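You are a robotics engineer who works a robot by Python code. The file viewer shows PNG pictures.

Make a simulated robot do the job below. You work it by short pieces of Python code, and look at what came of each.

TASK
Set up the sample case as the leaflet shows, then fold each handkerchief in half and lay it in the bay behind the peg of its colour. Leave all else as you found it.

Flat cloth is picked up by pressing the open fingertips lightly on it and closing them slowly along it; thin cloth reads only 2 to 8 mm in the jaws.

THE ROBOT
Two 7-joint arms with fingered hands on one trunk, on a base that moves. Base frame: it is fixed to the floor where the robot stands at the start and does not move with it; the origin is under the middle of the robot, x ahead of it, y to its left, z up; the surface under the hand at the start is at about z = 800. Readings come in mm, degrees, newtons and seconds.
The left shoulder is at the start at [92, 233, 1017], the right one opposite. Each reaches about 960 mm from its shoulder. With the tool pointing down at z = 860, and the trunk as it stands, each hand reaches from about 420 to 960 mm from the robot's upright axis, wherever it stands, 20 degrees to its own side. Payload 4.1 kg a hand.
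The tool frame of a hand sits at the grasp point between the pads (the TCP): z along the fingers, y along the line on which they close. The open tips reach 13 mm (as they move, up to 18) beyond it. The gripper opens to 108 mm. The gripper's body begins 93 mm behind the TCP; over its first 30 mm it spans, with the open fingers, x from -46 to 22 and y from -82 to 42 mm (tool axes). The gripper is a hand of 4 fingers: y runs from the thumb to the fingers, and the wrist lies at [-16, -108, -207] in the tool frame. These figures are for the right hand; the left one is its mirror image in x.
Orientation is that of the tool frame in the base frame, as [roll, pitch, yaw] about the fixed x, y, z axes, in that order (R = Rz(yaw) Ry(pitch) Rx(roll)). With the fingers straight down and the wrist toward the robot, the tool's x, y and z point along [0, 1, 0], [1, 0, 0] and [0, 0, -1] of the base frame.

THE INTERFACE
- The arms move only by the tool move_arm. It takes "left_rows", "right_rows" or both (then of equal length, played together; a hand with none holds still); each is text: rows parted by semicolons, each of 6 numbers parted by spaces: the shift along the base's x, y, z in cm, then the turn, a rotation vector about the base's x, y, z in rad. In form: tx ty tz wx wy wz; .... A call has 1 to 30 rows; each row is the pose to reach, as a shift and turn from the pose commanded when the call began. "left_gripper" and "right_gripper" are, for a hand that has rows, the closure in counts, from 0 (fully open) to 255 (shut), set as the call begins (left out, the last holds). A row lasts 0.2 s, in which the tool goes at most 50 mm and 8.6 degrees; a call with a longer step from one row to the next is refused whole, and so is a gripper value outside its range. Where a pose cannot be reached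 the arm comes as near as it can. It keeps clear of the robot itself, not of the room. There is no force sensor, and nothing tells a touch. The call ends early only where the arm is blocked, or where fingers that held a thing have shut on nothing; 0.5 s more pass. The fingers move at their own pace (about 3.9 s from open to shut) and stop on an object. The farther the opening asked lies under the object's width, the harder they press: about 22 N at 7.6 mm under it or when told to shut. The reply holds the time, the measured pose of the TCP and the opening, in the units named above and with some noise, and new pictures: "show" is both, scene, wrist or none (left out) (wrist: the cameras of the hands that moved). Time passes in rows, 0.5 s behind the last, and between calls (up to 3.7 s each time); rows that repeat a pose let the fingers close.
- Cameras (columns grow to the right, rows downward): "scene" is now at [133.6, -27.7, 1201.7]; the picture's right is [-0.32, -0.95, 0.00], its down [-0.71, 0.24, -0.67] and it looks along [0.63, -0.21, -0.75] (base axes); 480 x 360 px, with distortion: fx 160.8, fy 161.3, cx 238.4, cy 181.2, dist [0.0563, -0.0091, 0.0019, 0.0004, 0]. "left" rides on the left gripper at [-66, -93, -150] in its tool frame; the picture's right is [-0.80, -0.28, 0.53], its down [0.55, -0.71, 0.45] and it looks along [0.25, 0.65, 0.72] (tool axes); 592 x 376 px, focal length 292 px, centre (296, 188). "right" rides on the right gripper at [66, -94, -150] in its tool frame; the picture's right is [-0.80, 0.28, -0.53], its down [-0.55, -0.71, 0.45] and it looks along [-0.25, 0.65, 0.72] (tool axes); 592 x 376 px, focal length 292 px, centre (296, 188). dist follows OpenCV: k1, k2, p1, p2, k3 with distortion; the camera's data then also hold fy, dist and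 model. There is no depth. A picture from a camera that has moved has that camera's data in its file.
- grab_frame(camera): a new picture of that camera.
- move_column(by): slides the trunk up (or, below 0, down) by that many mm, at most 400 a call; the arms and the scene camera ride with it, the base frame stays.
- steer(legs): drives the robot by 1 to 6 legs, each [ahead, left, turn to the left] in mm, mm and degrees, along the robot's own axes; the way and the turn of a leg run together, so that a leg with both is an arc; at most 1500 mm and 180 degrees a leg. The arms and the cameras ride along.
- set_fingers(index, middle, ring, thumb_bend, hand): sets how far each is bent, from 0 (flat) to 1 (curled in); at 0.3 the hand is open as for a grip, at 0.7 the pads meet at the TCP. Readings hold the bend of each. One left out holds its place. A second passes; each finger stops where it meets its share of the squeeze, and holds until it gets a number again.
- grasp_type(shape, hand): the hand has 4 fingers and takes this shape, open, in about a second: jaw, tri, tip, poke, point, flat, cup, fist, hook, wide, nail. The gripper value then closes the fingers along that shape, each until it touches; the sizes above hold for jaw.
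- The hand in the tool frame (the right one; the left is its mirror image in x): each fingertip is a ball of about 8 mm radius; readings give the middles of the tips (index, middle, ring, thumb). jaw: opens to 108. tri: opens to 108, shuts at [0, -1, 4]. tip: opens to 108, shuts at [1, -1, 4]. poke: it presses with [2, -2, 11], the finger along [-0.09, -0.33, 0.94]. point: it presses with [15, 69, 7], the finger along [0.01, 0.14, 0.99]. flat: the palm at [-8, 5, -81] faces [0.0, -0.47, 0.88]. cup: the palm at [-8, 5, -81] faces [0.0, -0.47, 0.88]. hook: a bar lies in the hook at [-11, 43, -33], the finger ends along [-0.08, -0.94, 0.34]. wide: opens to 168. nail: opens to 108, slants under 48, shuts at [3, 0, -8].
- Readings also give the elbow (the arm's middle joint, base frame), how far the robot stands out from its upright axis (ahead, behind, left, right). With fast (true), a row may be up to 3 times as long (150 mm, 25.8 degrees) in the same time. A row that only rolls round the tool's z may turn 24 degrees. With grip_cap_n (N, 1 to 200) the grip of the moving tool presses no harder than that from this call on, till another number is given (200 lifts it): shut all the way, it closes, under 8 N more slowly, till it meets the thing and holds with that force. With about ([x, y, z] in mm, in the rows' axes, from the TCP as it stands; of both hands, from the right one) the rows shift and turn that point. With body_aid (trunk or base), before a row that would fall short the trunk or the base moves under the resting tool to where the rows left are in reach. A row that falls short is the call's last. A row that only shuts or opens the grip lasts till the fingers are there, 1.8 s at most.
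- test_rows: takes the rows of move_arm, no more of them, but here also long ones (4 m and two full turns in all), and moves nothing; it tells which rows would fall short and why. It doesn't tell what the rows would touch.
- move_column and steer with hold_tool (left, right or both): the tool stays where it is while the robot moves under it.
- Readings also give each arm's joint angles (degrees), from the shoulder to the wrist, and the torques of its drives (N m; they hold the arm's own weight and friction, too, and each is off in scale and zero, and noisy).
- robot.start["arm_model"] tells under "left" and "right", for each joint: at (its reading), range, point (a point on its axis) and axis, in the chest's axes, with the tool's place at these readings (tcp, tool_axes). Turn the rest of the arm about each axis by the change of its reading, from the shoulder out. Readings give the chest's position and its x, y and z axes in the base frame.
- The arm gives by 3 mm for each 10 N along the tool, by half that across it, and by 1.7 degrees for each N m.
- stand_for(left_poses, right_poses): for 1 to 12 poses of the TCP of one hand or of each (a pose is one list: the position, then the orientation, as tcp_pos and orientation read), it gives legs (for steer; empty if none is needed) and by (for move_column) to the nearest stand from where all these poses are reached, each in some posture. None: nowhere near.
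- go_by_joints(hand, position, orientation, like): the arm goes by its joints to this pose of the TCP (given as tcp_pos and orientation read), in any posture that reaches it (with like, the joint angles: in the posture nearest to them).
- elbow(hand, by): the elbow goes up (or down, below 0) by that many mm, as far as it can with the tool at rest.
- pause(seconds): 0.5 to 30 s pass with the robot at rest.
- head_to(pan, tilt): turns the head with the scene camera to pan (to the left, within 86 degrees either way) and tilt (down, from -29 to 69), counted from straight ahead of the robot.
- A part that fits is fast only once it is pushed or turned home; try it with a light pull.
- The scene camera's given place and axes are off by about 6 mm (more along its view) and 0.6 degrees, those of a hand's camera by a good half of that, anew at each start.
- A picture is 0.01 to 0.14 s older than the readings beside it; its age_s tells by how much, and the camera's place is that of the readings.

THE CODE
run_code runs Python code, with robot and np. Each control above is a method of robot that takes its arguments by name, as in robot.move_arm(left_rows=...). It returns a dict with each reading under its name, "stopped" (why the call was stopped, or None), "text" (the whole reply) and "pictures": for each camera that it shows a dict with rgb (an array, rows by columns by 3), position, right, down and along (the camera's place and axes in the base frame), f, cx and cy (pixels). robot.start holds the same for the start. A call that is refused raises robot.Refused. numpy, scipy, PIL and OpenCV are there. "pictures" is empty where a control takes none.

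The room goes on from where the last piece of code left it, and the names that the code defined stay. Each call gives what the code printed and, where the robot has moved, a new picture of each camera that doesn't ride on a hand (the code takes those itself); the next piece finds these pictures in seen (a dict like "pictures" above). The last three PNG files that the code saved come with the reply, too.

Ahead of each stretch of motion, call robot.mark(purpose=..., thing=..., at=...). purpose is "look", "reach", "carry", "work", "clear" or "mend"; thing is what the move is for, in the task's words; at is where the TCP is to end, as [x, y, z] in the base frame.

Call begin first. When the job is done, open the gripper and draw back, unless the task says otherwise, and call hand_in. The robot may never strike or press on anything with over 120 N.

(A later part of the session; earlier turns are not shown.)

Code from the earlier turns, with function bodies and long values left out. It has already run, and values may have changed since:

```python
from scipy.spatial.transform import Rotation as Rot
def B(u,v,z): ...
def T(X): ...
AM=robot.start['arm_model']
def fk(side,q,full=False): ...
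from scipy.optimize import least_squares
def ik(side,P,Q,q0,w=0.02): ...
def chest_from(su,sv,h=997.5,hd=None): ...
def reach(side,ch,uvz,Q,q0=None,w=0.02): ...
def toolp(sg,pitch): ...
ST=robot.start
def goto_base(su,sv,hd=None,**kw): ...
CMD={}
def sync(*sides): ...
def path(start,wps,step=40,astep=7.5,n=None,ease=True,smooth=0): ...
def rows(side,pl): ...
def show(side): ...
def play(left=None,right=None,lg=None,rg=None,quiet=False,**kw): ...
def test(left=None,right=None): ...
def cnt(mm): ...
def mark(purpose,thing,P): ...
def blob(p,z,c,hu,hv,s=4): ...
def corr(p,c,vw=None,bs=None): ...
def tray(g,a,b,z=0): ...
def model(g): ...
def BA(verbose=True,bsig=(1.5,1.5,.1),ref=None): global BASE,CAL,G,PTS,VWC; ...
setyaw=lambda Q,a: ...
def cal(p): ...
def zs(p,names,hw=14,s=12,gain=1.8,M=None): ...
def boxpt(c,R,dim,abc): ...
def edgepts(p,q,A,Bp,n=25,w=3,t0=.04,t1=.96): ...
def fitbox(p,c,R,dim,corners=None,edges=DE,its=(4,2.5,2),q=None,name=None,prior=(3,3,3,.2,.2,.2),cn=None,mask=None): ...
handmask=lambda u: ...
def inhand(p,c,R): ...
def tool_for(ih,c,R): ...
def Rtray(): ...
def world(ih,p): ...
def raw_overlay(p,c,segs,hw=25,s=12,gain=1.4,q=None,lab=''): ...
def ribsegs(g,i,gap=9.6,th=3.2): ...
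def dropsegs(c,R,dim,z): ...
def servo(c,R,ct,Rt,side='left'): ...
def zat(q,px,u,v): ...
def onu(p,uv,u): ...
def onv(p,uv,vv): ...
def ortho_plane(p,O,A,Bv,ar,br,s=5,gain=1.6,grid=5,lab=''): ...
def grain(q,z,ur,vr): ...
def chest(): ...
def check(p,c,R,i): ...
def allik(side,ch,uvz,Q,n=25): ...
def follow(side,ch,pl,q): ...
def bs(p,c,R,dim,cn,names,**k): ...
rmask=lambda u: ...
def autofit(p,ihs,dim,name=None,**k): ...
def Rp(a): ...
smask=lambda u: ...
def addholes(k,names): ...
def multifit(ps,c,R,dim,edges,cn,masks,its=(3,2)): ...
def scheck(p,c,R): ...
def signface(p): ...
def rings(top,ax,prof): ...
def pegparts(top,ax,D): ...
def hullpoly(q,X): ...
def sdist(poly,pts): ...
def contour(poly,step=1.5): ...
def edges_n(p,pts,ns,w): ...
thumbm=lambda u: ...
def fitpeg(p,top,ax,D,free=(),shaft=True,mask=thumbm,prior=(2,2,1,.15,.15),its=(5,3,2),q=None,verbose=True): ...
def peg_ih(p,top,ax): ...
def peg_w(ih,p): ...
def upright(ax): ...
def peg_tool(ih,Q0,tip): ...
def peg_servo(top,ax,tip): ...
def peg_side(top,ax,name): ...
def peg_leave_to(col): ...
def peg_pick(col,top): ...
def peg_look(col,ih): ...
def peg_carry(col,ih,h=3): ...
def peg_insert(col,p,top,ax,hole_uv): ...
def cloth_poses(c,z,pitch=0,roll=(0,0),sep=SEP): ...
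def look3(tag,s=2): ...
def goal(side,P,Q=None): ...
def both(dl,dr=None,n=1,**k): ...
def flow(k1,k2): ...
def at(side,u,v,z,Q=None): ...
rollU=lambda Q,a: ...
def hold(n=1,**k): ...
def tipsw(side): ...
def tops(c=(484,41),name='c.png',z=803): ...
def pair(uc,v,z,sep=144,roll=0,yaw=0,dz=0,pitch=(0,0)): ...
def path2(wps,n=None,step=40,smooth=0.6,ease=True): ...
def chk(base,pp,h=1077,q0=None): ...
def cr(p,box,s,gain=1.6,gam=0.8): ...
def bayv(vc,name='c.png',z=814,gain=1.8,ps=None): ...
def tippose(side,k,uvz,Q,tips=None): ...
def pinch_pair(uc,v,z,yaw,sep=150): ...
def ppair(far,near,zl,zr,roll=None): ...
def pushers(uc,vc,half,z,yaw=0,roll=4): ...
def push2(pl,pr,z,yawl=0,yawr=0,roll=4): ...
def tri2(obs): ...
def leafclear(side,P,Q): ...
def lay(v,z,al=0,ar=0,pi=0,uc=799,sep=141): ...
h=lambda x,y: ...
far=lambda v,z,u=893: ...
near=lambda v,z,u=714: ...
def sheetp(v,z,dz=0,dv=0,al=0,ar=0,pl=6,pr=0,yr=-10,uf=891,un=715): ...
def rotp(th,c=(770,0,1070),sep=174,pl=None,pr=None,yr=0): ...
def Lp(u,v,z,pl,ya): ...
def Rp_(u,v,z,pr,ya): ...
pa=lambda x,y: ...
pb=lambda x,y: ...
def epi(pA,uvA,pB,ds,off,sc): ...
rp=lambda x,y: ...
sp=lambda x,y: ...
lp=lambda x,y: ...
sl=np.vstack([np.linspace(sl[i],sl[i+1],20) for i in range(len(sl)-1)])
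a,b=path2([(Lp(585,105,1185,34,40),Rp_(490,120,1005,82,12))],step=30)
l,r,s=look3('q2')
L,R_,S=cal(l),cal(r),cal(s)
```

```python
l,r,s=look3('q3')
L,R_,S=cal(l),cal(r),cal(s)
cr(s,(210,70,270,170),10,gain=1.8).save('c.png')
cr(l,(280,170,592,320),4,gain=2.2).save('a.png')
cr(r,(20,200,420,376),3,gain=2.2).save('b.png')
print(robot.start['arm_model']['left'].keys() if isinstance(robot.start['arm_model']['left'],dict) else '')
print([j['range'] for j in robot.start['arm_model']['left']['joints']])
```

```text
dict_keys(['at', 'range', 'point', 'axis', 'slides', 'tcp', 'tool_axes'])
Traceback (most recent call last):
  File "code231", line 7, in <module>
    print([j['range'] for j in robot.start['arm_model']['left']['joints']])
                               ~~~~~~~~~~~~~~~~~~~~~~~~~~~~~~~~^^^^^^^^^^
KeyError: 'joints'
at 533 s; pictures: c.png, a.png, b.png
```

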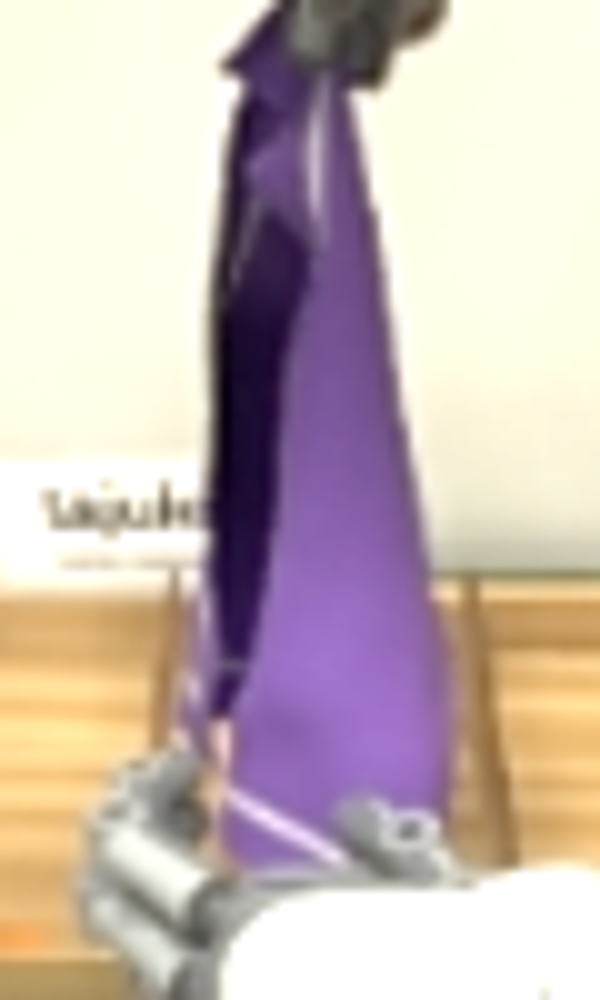

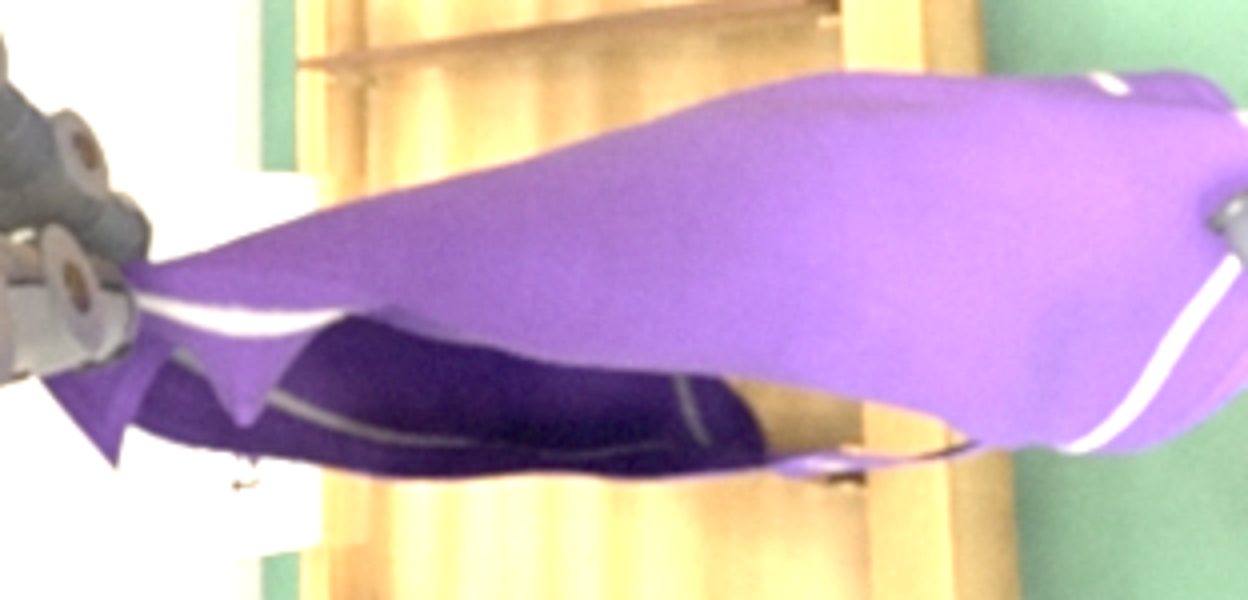

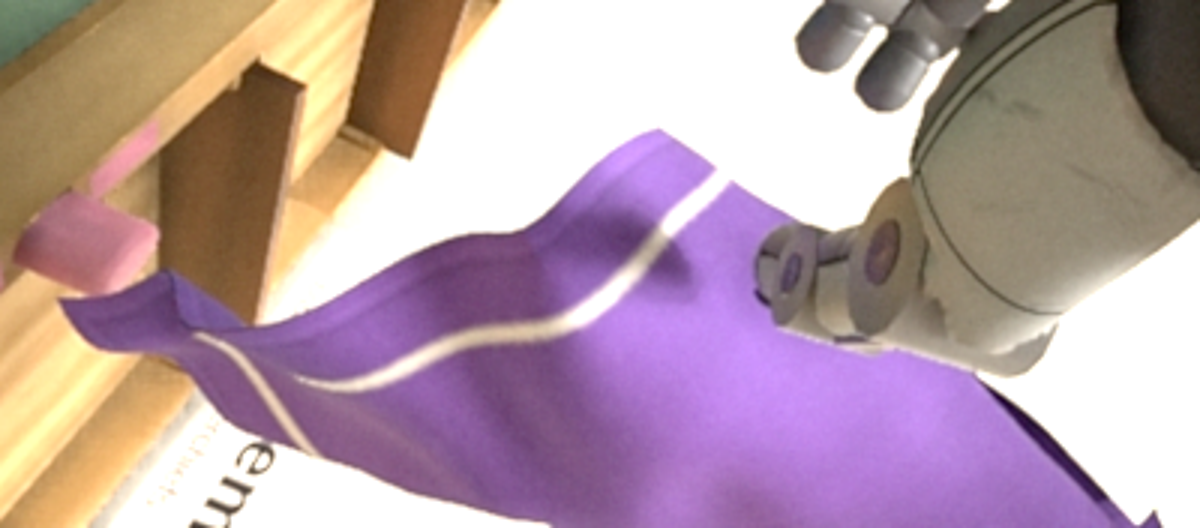

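```python
rp=lambda x,y:(20+x/3-.5,200+y/3-.5); sp=lambda x,y:(210+x/10-.5,70+y/10-.5); lp=lambda x,y:(280+x/4-.5,170+y/4-.5)
print('near side fold',tri2([(L,lp(1075,448)),(S,sp(228,797)),(R_,rp(725,175))]))
apex=np.array([585,105,1185])
for nm,q in (('tip',(978,442)),('whitecorner',(815,465)),('hem',(765,455)),('edge',(640,478)),('edge2',(420,478)),('hemline in',(705,440)),('hemline in2',(680,378))):
    print(nm)
    for e,d in zip(epi(L,lp(*q),S,[240,270,300,330,360],np.array([210,70]),10),range(9)): print('   ',e,round(np.linalg.norm(np.array(e[0])-apex)))
print(robot.start['arm_model']['left']['range'])
```

```text
near side fold (array([534.2, 135.8, 994.4]), [array([1.1, 0.5]), array([ 0.1, -0.3]), array([-0.6, -0.1])])
tip
    ([522, 127, 1056], [252, 635]) 145
    ([534, 132, 1029], [239, 696]) 166
    ([547, 136, 1002], [228, 749]) 189
    ([560, 141, 976], [218, 797]) 214
    ([573, 145, 949], [209, 841]) 240
whitecorner
    ([540, 133, 1067], [230, 565]) 129
    ([556, 139, 1042], [216, 620]) 150
    ([571, 144, 1016], [204, 670]) 174
    ([586, 149, 991], [193, 714]) 199
    ([601, 155, 966], [183, 754]) 225
hem
    ([546, 133, 1071], [233, 542]) 124
    ([562, 138, 1046], [219, 596]) 145
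    ([578, 143, 1021], [207, 645]) 168
    ([594, 148, 996], [196, 688]) 194
    ([610, 154, 971], [187, 726]) 221
edge
    ([562, 139, 1083], [212, 476]) 110
    ([579, 145, 1059], [198, 527]) 132
    ([597, 151, 1036], [185, 572]) 156
    ([615, 157, 1012], [173, 612]) 183
    ([633, 163, 989], [162, 648]) 210
edge2
    ([589, 142, 1108], [200, 345]) 86
    ([610, 148, 1088], [185, 388]) 109
    ([631, 155, 1068], [171, 427]) 135
    ([652, 161, 1047], [159, 461]) 163
    ([674, 168, 1027], [148, 492]) 192
hemline in
    ([554, 131, 1075], [238, 513]) 117
    ([571, 136, 1051], [225, 566]) 138
    ([588, 141, 1027], [213, 613]) 162
    ([605, 146, 1003], [203, 654]) 188
    ([621, 151, 978], [193, 692]) 215
hemline in2
    ([558, 121, 1076], [273, 505]) 113
    ([575, 125, 1052], [262, 557]) 135
    ([592, 129, 1028], [252, 603]) 159
    ([610, 133, 1004], [243, 644]) 185
    ([627, 136, 979], [236, 680]) 213
[[-66.0, 170.0], [-23.0, 147.0], [-147.0, 147.0], [2.0, 144.0], [-164.0, 164.0], [-115.0, 115.0], [-172.0, 172.0]]
at 533 s; pictures: none, as the robot has not moved
```

```python
Q1=setyaw(toolp(1,86),-8); Q2=setyaw(toolp(1,88),-25)
w=[tippose('right',3,(500,132,1035),Q1),tippose('right',3,(545,134,1046),Q2)]
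b=path(CMD['right'],w,step=15)
print(len(b)); print(robot.test_rows(right_rows=rows('right',b))['text'])
mark('mend','purple handkerchief',w[-1][0])
play(right=b)
robot.pause(seconds=0.8)
l,r,s=look3('q4')
L,R_,S=cal(l),cal(r),cal(s)
cr(s,(210,70,270,170),10,gain=1.6).save('c.png')
cr(l,(280,170,592,376),4,gain=2.2).save('a.png')
print(tipsw('right'))
```

```text
9
every row is in reach
right fingertips at the last pose, as now bent (base frame): [[593.0, -35.0, 1035.0], [594.0, -36.0, 1054.0], [593.0, -31.0, 1071.0], [556.0, -70.0, 1046.0]]
right uvz [ 552.6  158.9 1043.4] err [ 0.1 -0.1 -0.3] rot [-0.   0.2  0.1] open 35.0 q [92.3, 29.5, -94.4, 129.8, -1.6, -105.6, 22.1]
["right joints allow a turn about the tool's z of: [140.0, -110.0]"]
[[ 566.2  179.3 1034.4]
 [ 567.3  179.1 1053.1]
 [ 564.7  181.6 1070.5]
 [ 545.1  133.9 1045.7]]
at 538 s; pictures: scene, b.png, c.png, a.png
```

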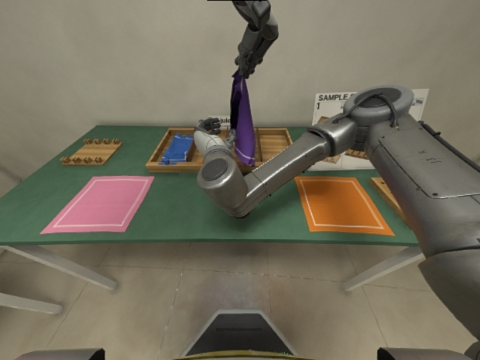

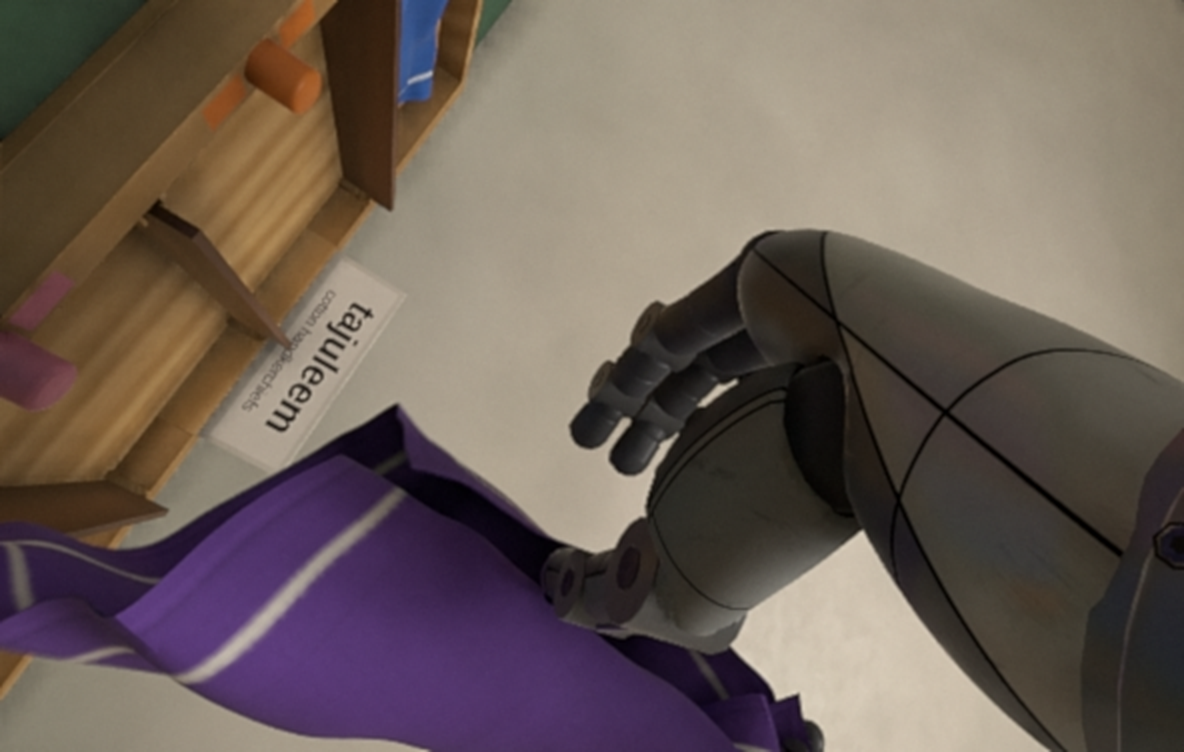

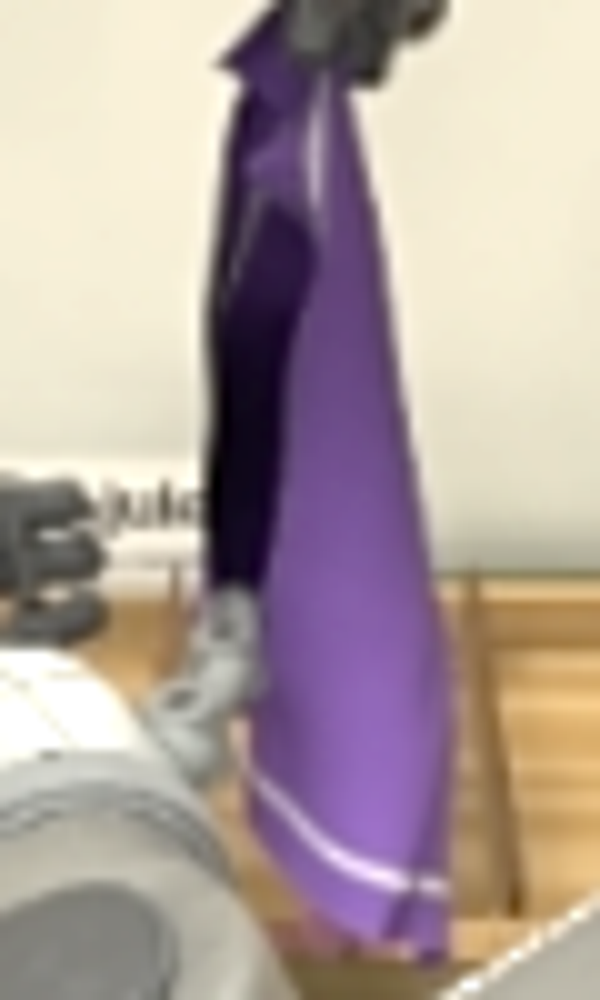

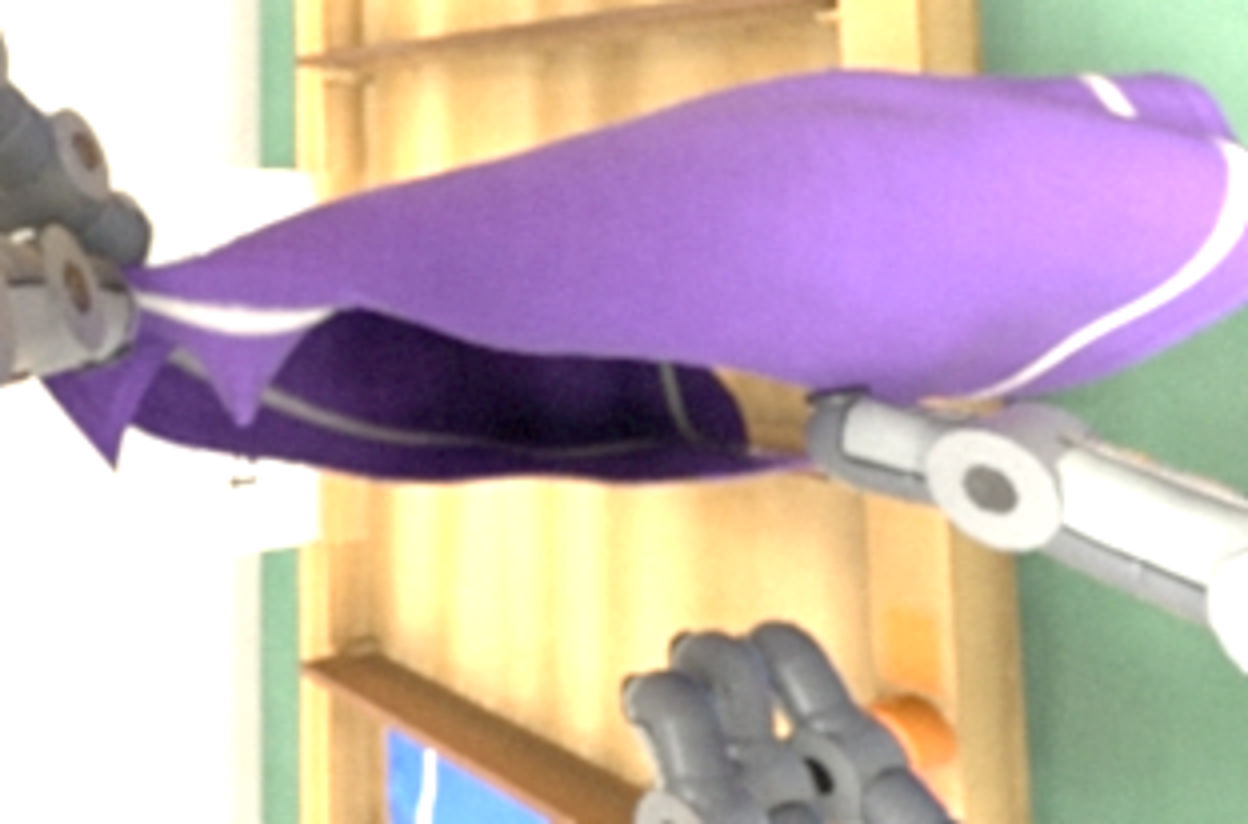

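```python
for nm,q in (('corner',(400,404)),('edge',(470,470)),('edge',(530,527)),('c2',(407,470)),('white',(400,460))):
    print(nm)
    e1=epi(R_,h(*q),S,[190,205,220,235,250,265],np.array([210,70]),10); e2=epi(R_,h(*q),L,[190,205,220,235,250,265],np.array([280,170]),4)
    for e,f in zip(e1,e2): print('   ',e,f[1],round(np.linalg.norm(np.array(e[0])-apex)))
cr(r,(130,180,330,330),6,gain=3).save('c.png')
```

```text
corner
    ([557, 154, 977], [178, 798]) [991, 505] 216
    ([572, 156, 977], [177, 773]) [915, 494] 215
    ([587, 157, 976], [175, 749]) [847, 485] 215
    ([602, 158, 976], [174, 726]) [785, 476] 216
    ([617, 159, 975], [173, 704]) [728, 468] 219
    ([631, 161, 975], [172, 683]) [676, 461] 222
edge
    ([556, 148, 1006], [195, 722]) [918, 487] 186
    ([571, 148, 1008], [194, 692]) [836, 475] 183
    ([586, 149, 1010], [194, 663]) [762, 465] 180
    ([600, 150, 1012], [193, 634]) [694, 455] 179
    ([615, 151, 1014], [193, 607]) [632, 446] 180
    ([630, 151, 1015], [192, 580]) [575, 438] 182
edge
    ([551, 141, 1031], [211, 659]) [870, 472] 162
    ([566, 142, 1035], [211, 623]) [780, 459] 156
    ([580, 142, 1038], [212, 589]) [699, 447] 152
    ([595, 142, 1042], [212, 555]) [625, 437] 148
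    ([609, 142, 1046], [213, 522]) [558, 427] 146
    ([624, 143, 1050], [213, 490]) [495, 418] 146
c2
    ([557, 138, 990], [225, 764]) [951, 432] 200
    ([572, 138, 990], [227, 737]) [873, 419] 198
    ([587, 138, 991], [228, 711]) [803, 408] 197
    ([602, 138, 991], [229, 686]) [738, 398] 198
    ([617, 138, 992], [231, 662]) [680, 388] 198
    ([632, 138, 992], [232, 638]) [626, 380] 201
white
    ([557, 140, 986], [221, 773]) [960, 438] 204
    ([572, 140, 987], [222, 747]) [883, 426] 201
    ([587, 140, 987], [223, 721]) [813, 415] 201
    ([602, 140, 987], [224, 697]) [749, 404] 202
    ([617, 140, 987], [225, 673]) [691, 395] 204
    ([632, 141, 988], [226, 650]) [638, 387] 206
at 538 s; pictures: c.png
```

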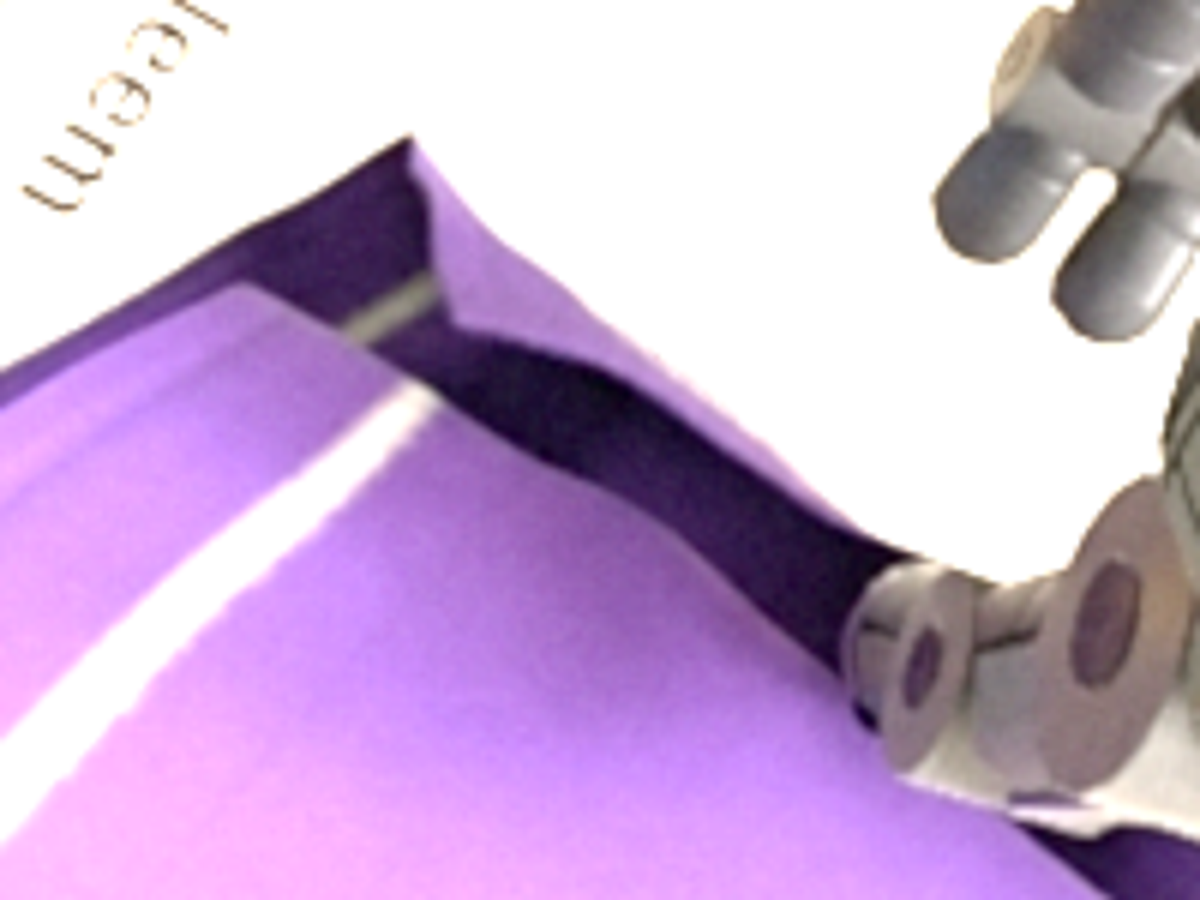

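```python
Q3=setyaw(toolp(1,88),-18); Q4=setyaw(toolp(1,88),-5)
w=[tippose('right',3,(575,127,1040),Q3),tippose('right',3,(590,127,1008),Q4)]
b=path(CMD['right'],w,step=10)
mark('mend','purple handkerchief',w[-1][0])
play(right=b,rg=cnt(26))
robot.pause(seconds=0.5)
l,r,s=look3('q5')
L,R_,S=cal(l),cal(r),cal(s)
cr(s,(210,70,270,170),10,gain=1.6).save('c.png')
cr(l,(280,170,592,376),4,gain=2.2).save('a.png')
cr(r,(130,150,380,376),4,gain=3).save('b.png')
print(tipsw('right'))
```

```text
right uvz [ 587.9  153.  1005.6] err [-0.5 -0.1 -0.1] rot [-0.  -0.1  0.1] open 26.7 q [86.8, 43.4, -99.9, 127.1, -19.8, -72.0, 25.9]
["right joints allow a turn about the tool's z of: [180.0, -100.0]"]
[[ 593.9  172.9  996.5]
 [ 593.1  174.  1015. ]
 [ 590.1  174.8 1032.1]
 [ 588.9  131.3 1007.3]]
at 542 s; pictures: scene, c.png, a.png, b.png
```

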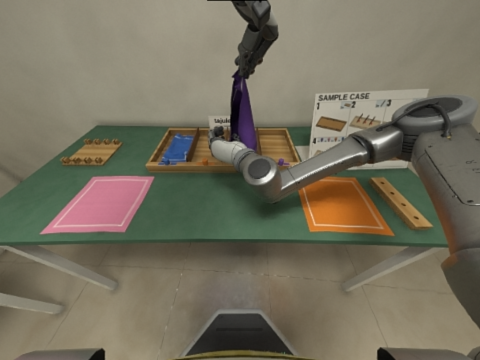

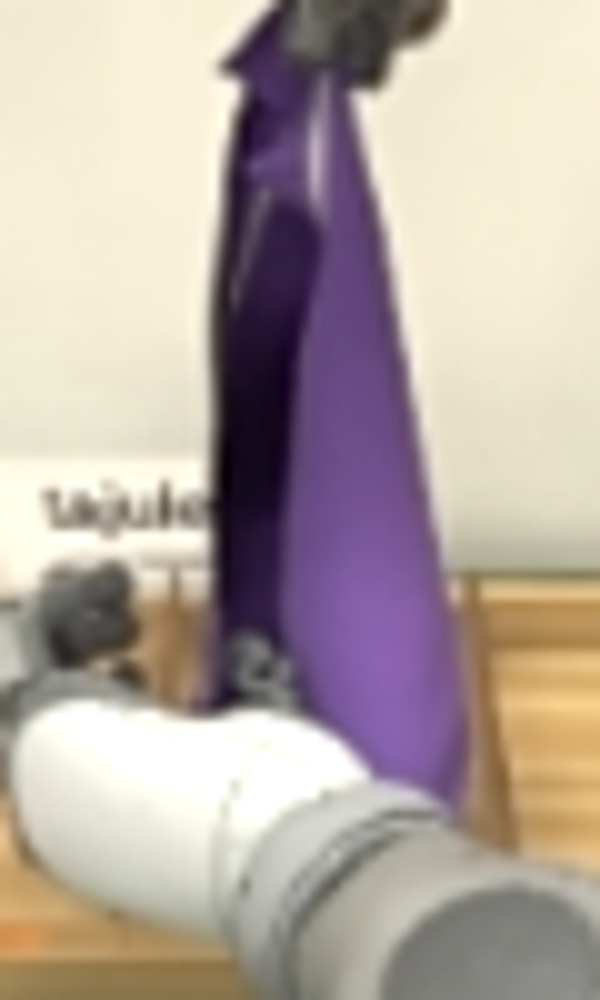

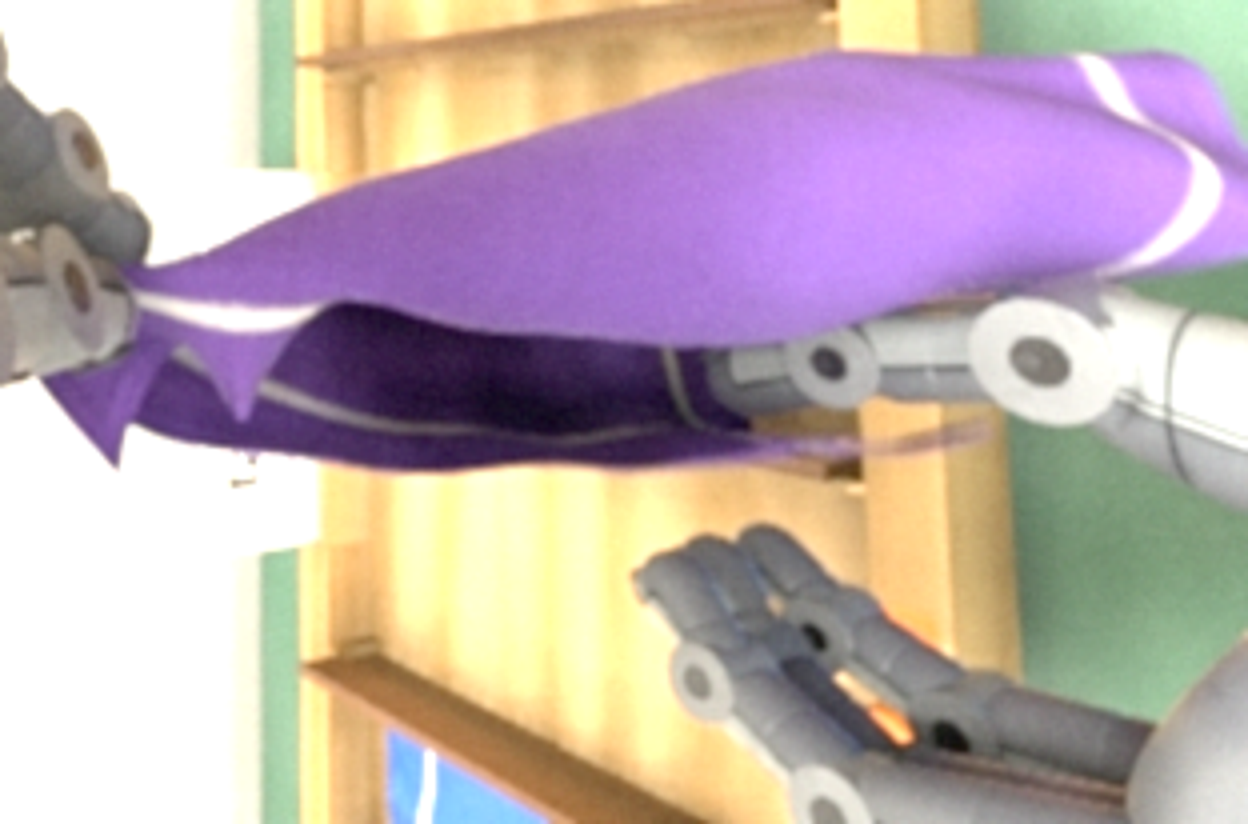

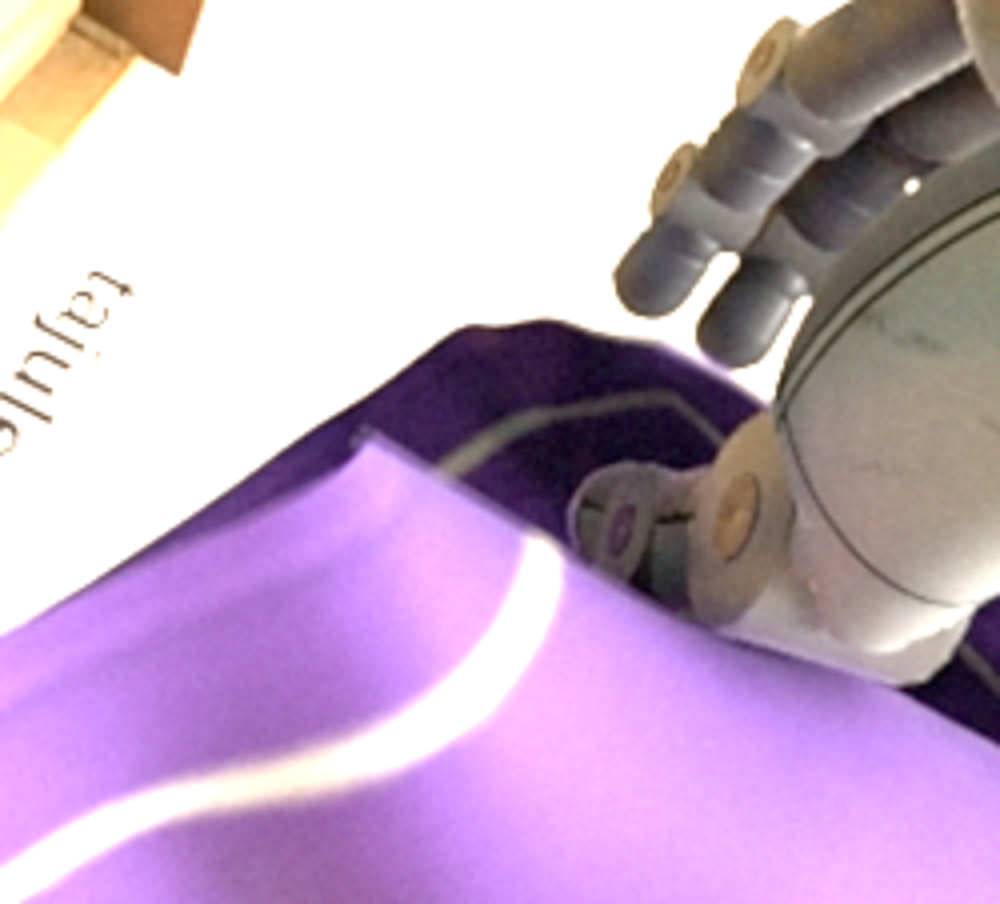

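```python
P,Q=CMD['right']
b=[(P+B(0,-3,0)-B(0,0,0),Q)]*4
play(right=b,rg=255)
l,r,s=look3('q6')
L,R_,S=cal(l),cal(r),cal(s)
cr(l,(280,170,592,376),4,gain=2.2).save('a.png')
cr(r,(130,150,380,376),4,gain=3).save('b.png')
print(tipsw('right'))
```

```text
right uvz [ 588.2  149.6 1005.8] err [-0.2 -0.4  0.1] rot [-0.  -0.1  0.1] open 2.2 q [86.6, 44.0, -99.9, 127.4, -20.0, -71.7, 25.9]
["right joints allow a turn about the tool's z of: [190.0, -100.0]"]
[[ 592.8  157.6  996.9]
 [ 593.3  155.  1016.6]
 [ 590.5  152.5 1032.5]
 [ 590.2  139.8 1004.9]]
at 548 s; pictures: scene, a.png, b.png
```

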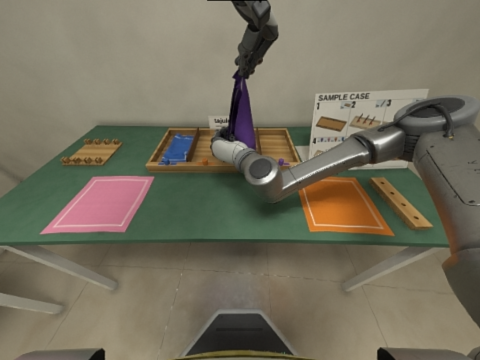

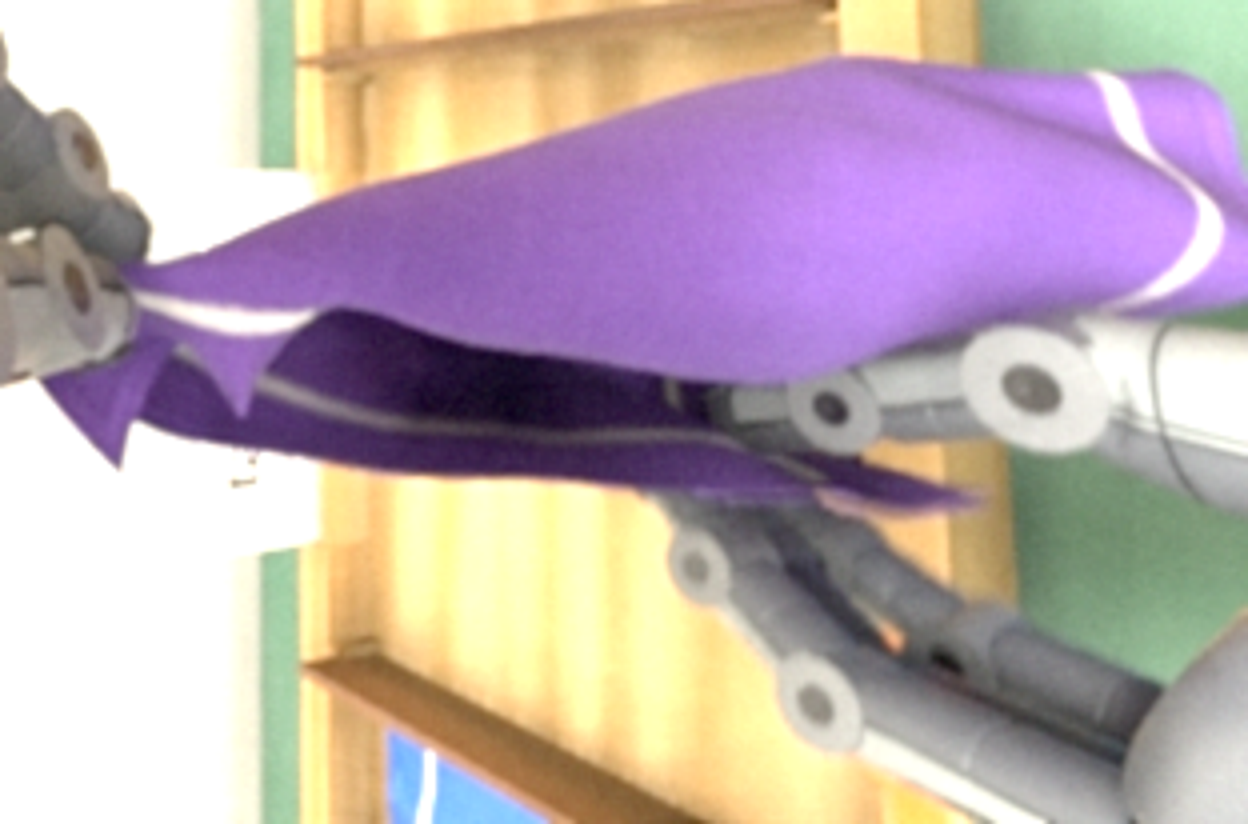

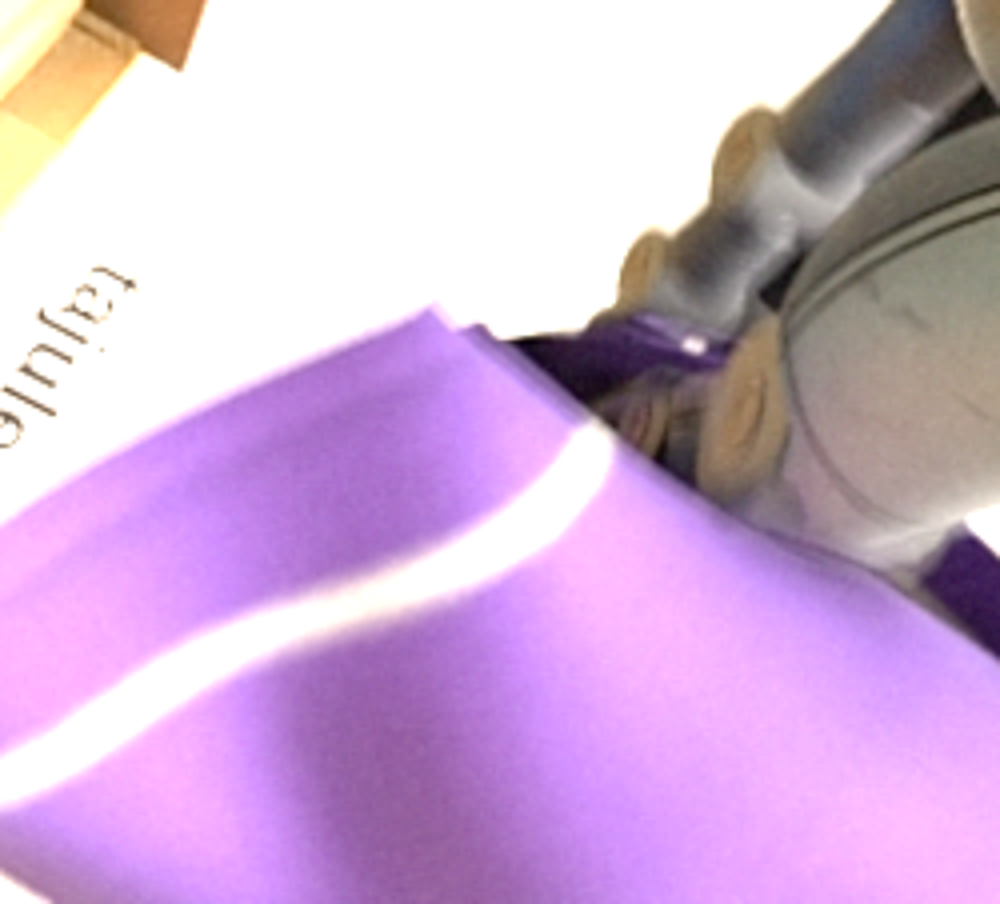

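```python
base=(-36.3,116.2)
for H,pos in ((1300,(585,105,1185)),(1300,(585,160,1185)),(1200,(585,160,1100))):
    q=np.array(ST['left_joint angles']); print('H',H,pos)
    for hh in np.linspace(1075,H,6):
        q,e=reach('left',chest_from(*base,hh),pos,Lp(0,0,0,34,40)[1],q)
    print(q.round(),round(e,1))
    for ya,pi in ((60,25),(80,15),(100,5),(120,0),(140,0),(160,0),(180,0),(200,0)):
        q,e=reach('left',chest_from(*base,H),pos,Lp(0,0,0,pi,ya)[1],q); print(ya,q.round(),round(e,1))
print('normal posture family')
q=np.array([50,30,-60,90,0,20,60.])
for ya in (0,40,90,120,150,180,200):
    q,e=reach('left',chest_from(*base,1077),(578,160,835),Lp(0,0,0,0,ya)[1],q); print(ya,q.round(),round(e,1))
print(AM['left']['at'])
```

```text
H 1300 (585, 105, 1185)
[ 142.   27. -146.   96.  -43.   11.  171.] 65.2
60 [ 139.   28. -146.   91.  -29.   19.  171.] 99.2
80 [ 134.   33. -146.   93.  -14.   15.  171.] 145.7
100 [ 143.   22. -136.  114.   89.  -39.  117.] 0.0
120 [ 143.   19. -134.  111.  101.  -46.  129.] 0.0
140 [ 141.   15. -131.  102.  116.  -59.  134.] 0.0
160 [ 139.   11. -130.   91.  128.  -72.  142.] 0.0
180 [ 135.    8. -129.   79.  139.  -84.  151.] 0.0
200 [ 130.    5. -130.   67.  148.  -95.  162.] 0.0
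H 1300 (585, 160, 1185)
[ 140.   36. -146.   99.  -51.   11.  171.] 67.2
60 [ 137.   36. -146.   93.  -36.   20.  171.] 99.0
80 [ 132.   40. -146.   92.  -22.   19.  171.] 143.8
100 [ 147.   23. -146.  119.   83.  -30.  121.] 0.0
120 [ 147.   21. -143.  116.   98.  -38.  130.] 0.0
140 [ 144.   17. -138.  108.  115.  -52.  134.] 0.0
160 [ 141.   14. -136.   98.  128.  -65.  140.] 0.0
180 [ 137.   12. -135.   87.  139.  -77.  148.] 0.0
200 [ 133.   10. -136.   76.  149.  -88.  158.] 0.0
H 1200 (585, 160, 1100)
[ 142.   36. -146.  100.  -51.   12.  171.] 63.0
60 [ 139.   36. -146.   93.  -35.   21.  171.] 96.1
80 [ 133.   40. -146.   92.  -22.   21.  171.] 142.9
100 [ 148.   24. -145.  119.   87.  -30.  117.] 0.0
120 [ 148.   21. -143.  116.  101.  -38.  127.] 0.0
140 [ 146.   18. -138.  108.  117.  -52.  131.] 0.0
160 [ 143.   14. -136.   98.  130.  -65.  138.] 0.0
180 [ 139.   11. -136.   86.  141.  -78.  146.] 0.0
200 [ 135.    9. -137.   75.  150.  -89.  157.] 0.0
normal posture family
0 [  98.   48. -116.   87.  -24.   35.  104.] 0.0
40 [ 115.   44. -139.  106.   -8.   -3.  129.] 0.0
90 [ 127.   29. -146.  120.   38.  -34.  147.] 0.0
120 [ 130.   20. -141.  118.   73.  -45.  152.] 0.0
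150 [ 127.   16. -132.  107.  102.  -60.  156.] 0.0
180 [ 122.   13. -128.   92.  122.  -75.  165.] 0.0
200 [ 120.   10. -130.   80.  137.  -81.  171.] 0.0
[86.36, 46.81, -54.06, 109.92, 64.64, -98.71, 74.97]
at 548 s; pictures: none, as the robot has not moved
```

```python
rg=np.array(AM['left']['range'])
def marg(q): return np.min(np.minimum(q-rg[:,0],rg[:,1]-q))
def ikc(side,base,H,uvz,Q,q0,it=6):
    # stay near q0, drift to mid-range
    ch=chest_from(*base,H); q=q0
    q,e=reach(side,ch,uvz,Q,q); return q,e
for H in (1075,1200,1300):
  for z in (835,1090):
    print('H',H,'z',z)
    for ya in (120,150,180,210,240):
        sols=[]
        for q0 in ([86,47,-54,110,65,-99,75],[110,20,-100,90,130,-90,130],[90,10,-90,70,150,-100,140],[130,10,-130,80,140,-85,160]):
            q,e=reach('left',chest_from(*base,H),(578,160,z),Lp(0,0,0,0,ya)[1],np.array(q0,float))
            if e<1: sols.append((round(marg(q)),q.round().astype(int).tolist()))
        print('  ',ya,max(sols) if sols else None)
```

```text
H 1075 z 835
   120 (26, [106, 36, -112, 118, 65, -77, 140])
   150 (15, [106, 29, -107, 108, 84, -89, 157])
   180 (12, [126, 9, -134, 90, 130, -70, 160])
   210 (1, [121, 6, -136, 74, 149, -82, 171])
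   240 None
H 1075 z 1090
   120 (31, [128, 45, -100, 112, 93, -84, 117])
   150 (22, [146, 28, -125, 98, 121, -78, 129])
   180 (20, [142, 20, -127, 81, 137, -94, 144])
   210 (6, [136, 15, -129, 64, 150, -109, 163])
   240 None
H 1200 z 835
   120 (29, [91, 30, -114, 110, 51, -78, 143])
   150 (10, [96, 21, -115, 101, 76, -83, 162])
   180 (7, [114, 1, -139, 84, 125, -63, 165])
   210 (1, [109, -3, -143, 66, 149, -75, 171])
   240 None
H 1200 z 1090
   120 (25, [118, 42, -106, 119, 80, -80, 129])
   150 (24, [124, 32, -110, 107, 100, -86, 148])
   180 (17, [136, 16, -130, 90, 134, -81, 153])
   210 (3, [130, 13, -131, 73, 149, -94, 169])
   240 None
H 1300 z 835
   120 (25, [83, 23, -121, 100, 45, -72, 147])
   150 (8, [88, 14, -122, 91, 71, -76, 164])
   180 (4, [101, -5, -143, 73, 121, -61, 167])
   210 (1, [95, -8, -146, 52, 145, -75, 171])
   240 None
H 1300 z 1090
   120 (25, [109, 37, -110, 119, 68, -78, 138])
   150 (16, [116, 28, -114, 108, 92, -82, 156])
   180 (13, [128, 10, -133, 91, 131, -72, 159])
   210 (1, [123, 8, -134, 74, 148, -85, 171])
   240 None
at 548 s; pictures: none, as the robot has not moved
```

```python
def cfg(Lpos,pl,yl,el,az,pr,yr,d=178):
    t=np.array([np.cos(np.radians(el))*np.cos(np.radians(az)),np.cos(np.radians(el))*np.sin(np.radians(az)),-np.sin(np.radians(el))])
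    return Lp(*Lpos,pl,yl),Rp_(*(np.array(Lpos)+d*t),pr,yr)
W=[cfg((590,105,1175),10,50,76,90,88,-5,d=182),cfg((600,105,1160),-5,80,72,115,85,-8),cfg((620,105,1145),-5,120,60,140,80,-10),cfg((650,105,1120),0,155,35,160,62,-10),cfg((680,105,1095),0,180,0,172,40,-8)]
a,b=path2(W,step=35)
print(len(a)); test(a[:30],b[:30])
q=np.array(ST['left_joint angles'])
for P,Q in a[::2]:
    q,e=reach('left',chest_from(*base,1075),T(P),Q,q); print(T(P).round(),q.round(),round(e,1))
```

```text
23
left hand would fall short: row 6, 7, 8, 9, 10, 11, 12, 13, 14, 15, 16, 17, 18, 19, 20, 21, 22, 23 (row 6: joint 3, 7 at its end (1 is at the shoulder); short by 4.0 mm and 7.0 degrees; the last pose is in reach with the trunk moved by 50.0 mm; with body_aid the robot looks for a place from which the rows are in reach)
left fingertips at the last pose, as now bent (base frame): [[683.0, -143.0, 1089.0], [663.0, -140.0, 1091.0], [647.0, -135.0, 1095.0], [672.0, -150.0, 1092.0]]
right fingertips at the last pose, as now bent (base frame): [[517.0, -55.0, 1087.0], [526.0, -62.0, 1097.0], [535.0, -70.0, 1112.0], [515.0, -65.0, 1091.0]]
[ 586.  105. 1183.] [ 159.   34. -146.   91.  -33.   28.  167.] 0.0
[ 589.  105. 1178.] [ 154.   38. -143.   88.  -26.   34.  168.] 0.0
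[ 592.  105. 1172.] [ 153.   37. -146.   86.  -16.   35.  171.] 7.1
[ 597.  105. 1165.] [ 149.   40. -146.   85.   -9.   35.  171.] 56.0
[ 602.  105. 1159.] [ 145.   43. -146.   90.   -1.   26.  171.] 106.5
[ 609.  105. 1153.] [ 143.   41. -116.  102.  105.  -56.   91.] 0.0
[ 617.  105. 1148.] [ 145.   35. -119.   98.  108.  -62.  102.] 0.0
[ 627.  105. 1139.] [ 144.   29. -120.   90.  114.  -71.  110.] 0.0
[ 639.  105. 1129.] [ 141.   22. -122.   79.  120.  -81.  116.] 0.0
[ 653.  105. 1118.] [ 136.   15. -122.   64.  124.  -93.  120.] 0.0
[ 670.  105. 1103.] [ 129.    7. -123.   45.  126. -104.  125.] 0.0
[ 680.  105. 1095.] [ 122.   -2. -125.   23.  126. -114.  122.] 0.9
at 552 s; pictures: scene
```

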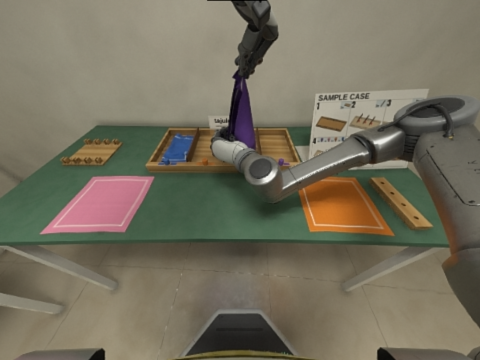

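```python
def selfm(side,H,uvz,Q,q,steps=40,dz=-12):
    c,Rz=chest_from(*base,H); P=Rz.T@(B(*uvz)-c); Qc=Rz.T@Q; rgs=np.array(AM[side]['range']); out=[]
    q,e=ik(side,P,Qc,q)
    for k in range(steps):
        e0=fk(side,q,True)[2][3]
        def f(x):
            p,R,pts,_=fk(side,x,True)
            return np.r_[10*(p-P),3000*Rot.from_matrix(R@Qc.T).as_rotvec(),pts[3][2]-(e0[2]+dz),0.02*(x-q)]
        q=least_squares(f,np.clip(q,rgs[:,0]+.6,rgs[:,1]-.6),bounds=(rgs[:,0]+.5,rgs[:,1]-.5)).x
        out.append((T(c+Rz@fk(side,q,True)[2][3]).round(),q.round()))
    return out
for o in selfm('left',1075,(585,105,1185),Lp(0,0,0,34,40)[1],np.array(ST['left_joint angles']),steps=22,dz=-15)[1::2]: print(o)
```

```text
(array([ 199.,  332., 1468.]), array([ 159.,   34., -143.,   92.,  -41.,   29.,  171.]))
(array([ 199.,  332., 1468.]), array([ 159.,   34., -143.,   92.,  -41.,   29.,  171.]))
(array([ 199.,  332., 1468.]), array([ 159.,   34., -143.,   92.,  -41.,   29.,  171.]))
(array([ 199.,  332., 1468.]), array([ 159.,   34., -143.,   92.,  -41.,   29.,  171.]))
(array([ 199.,  332., 1468.]), array([ 159.,   34., -143.,   92.,  -41.,   29.,  171.]))
(array([ 199.,  332., 1468.]), array([ 159.,   34., -143.,   92.,  -41.,   29.,  171.]))
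(array([ 199.,  332., 1468.]), array([ 159.,   34., -143.,   92.,  -41.,   29.,  171.]))
(array([ 199.,  332., 1468.]), array([ 159.,   34., -143.,   92.,  -41.,   29.,  171.]))
(array([ 199.,  332., 1468.]), array([ 159.,   34., -143.,   92.,  -41.,   29.,  171.]))
(array([ 199.,  332., 1468.]), array([ 159.,   34., -143.,   92.,  -41.,   29.,  171.]))
(array([ 199.,  332., 1468.]), array([ 159.,   34., -143.,   92.,  -41.,   29.,  171.]))
at 552 s; pictures: none, as the robot has not moved
```

```python
for p1,p2,dv in ((34,30,0),(50,45,0),(34,25,60),(50,40,60),(60,55,40),(45,30,120)):
    W=[cfg((590,105+dv*.6,1170),p1,45,76,90,88,-5,d=182),cfg((595,105+dv,1155),p2,80,72,115,85,-8),cfg((605,105+dv,1135),p2*.5,120,60,140,80,-10),cfg((615,105+dv,1110),0,155,35,160,62,-10),cfg((620,105+dv,1085),0,180,0,172,40,-8)]
    a,b=path2(W,step=35)
    print((p1,p2,dv),len(a),robot.test_rows(left_rows=rows('left',a[:30]),right_rows=rows('right',b[:30]))['text'].split('fingertips')[0][:330])
```

```text
(34, 30, 0) 21 left hand would fall short: row 2, 3, 4, 5, 6, 7, 8, 9, 10, 11, 12, 13, 14, 15, 16, 17, 18, 19, 20, 21 (row 2: joint 3, 7 at its end (1 is at the shoulder); short by 9.0 mm and 8.0 degrees; another posture of the arm reaches the last pose; with body_aid the robot looks for a place from which the rows are in reach)
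left 
(50, 45, 0) 24 left hand would fall short: row 2, 3, 4, 5, 6, 7, 8, 9, 10, 11, 12, 13, 14, 15, 16, 17, 18, 19, 20, 21, 22, 23, 24 (row 2: joint 3, 7 at its end (1 is at the shoulder); short by 8.0 mm and 8.0 degrees; another posture of the arm reaches the last pose; with body_aid the robot looks for a place from which the rows are in reach)
le
(34, 25, 60) 22 left hand would fall short: row 2, 3, 4, 5, 6, 7, 8, 9, 10, 11, 12, 13, 14, 15, 16, 17, 18, 19, 20, 21, 22 (row 2: joint 3, 7 at its end (1 is at the shoulder); short by 20.0 mm and 5.0 degrees; another posture of the arm reaches the last pose; with body_aid the robot looks for a place from which the rows are in reach)
left 
(50, 40, 60) 24 left hand would fall short: row 2, 3, 4, 5, 6, 7, 8, 9, 10, 11, 12, 13, 14, 15, 16, 17, 18, 19, 20, 21, 22, 23, 24 (row 2: joint 3, 7 at its end (1 is at the shoulder); short by 18.0 mm and 8.0 degrees; another posture of the arm reaches the last pose; with body_aid the robot looks for a place from which the rows are in reach)
l
(60, 55, 40) 26 left hand would fall short: row 2, 3, 4, 5, 6, 7, 8, 9, 10, 11, 12, 13, 14, 15, 16, 17, 18, 19, 20, 21, 22, 23, 24, 25, 26 (row 2: joint 3, 7 at its end (1 is at the shoulder); short by 9.0 mm and 8.0 degrees; another posture of the arm reaches the last pose; with body_aid the robot looks for a place from which the rows are in r
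(45, 30, 120) 23 left hand would fall short: row 2, 3, 4, 5, 6, 7, 8, 9, 10, 11, 12, 13, 14, 15, 16, 17, 18, 19, 20, 21, 22, 23 (row 2: joint 3, 7 at its end (1 is at the shoulder); short by 35.0 mm and 6.0 degrees; another posture of the arm reaches the last pose; with body_aid the robot looks for a place from which the rows are in reach)
left
at 557 s; pictures: scene
```

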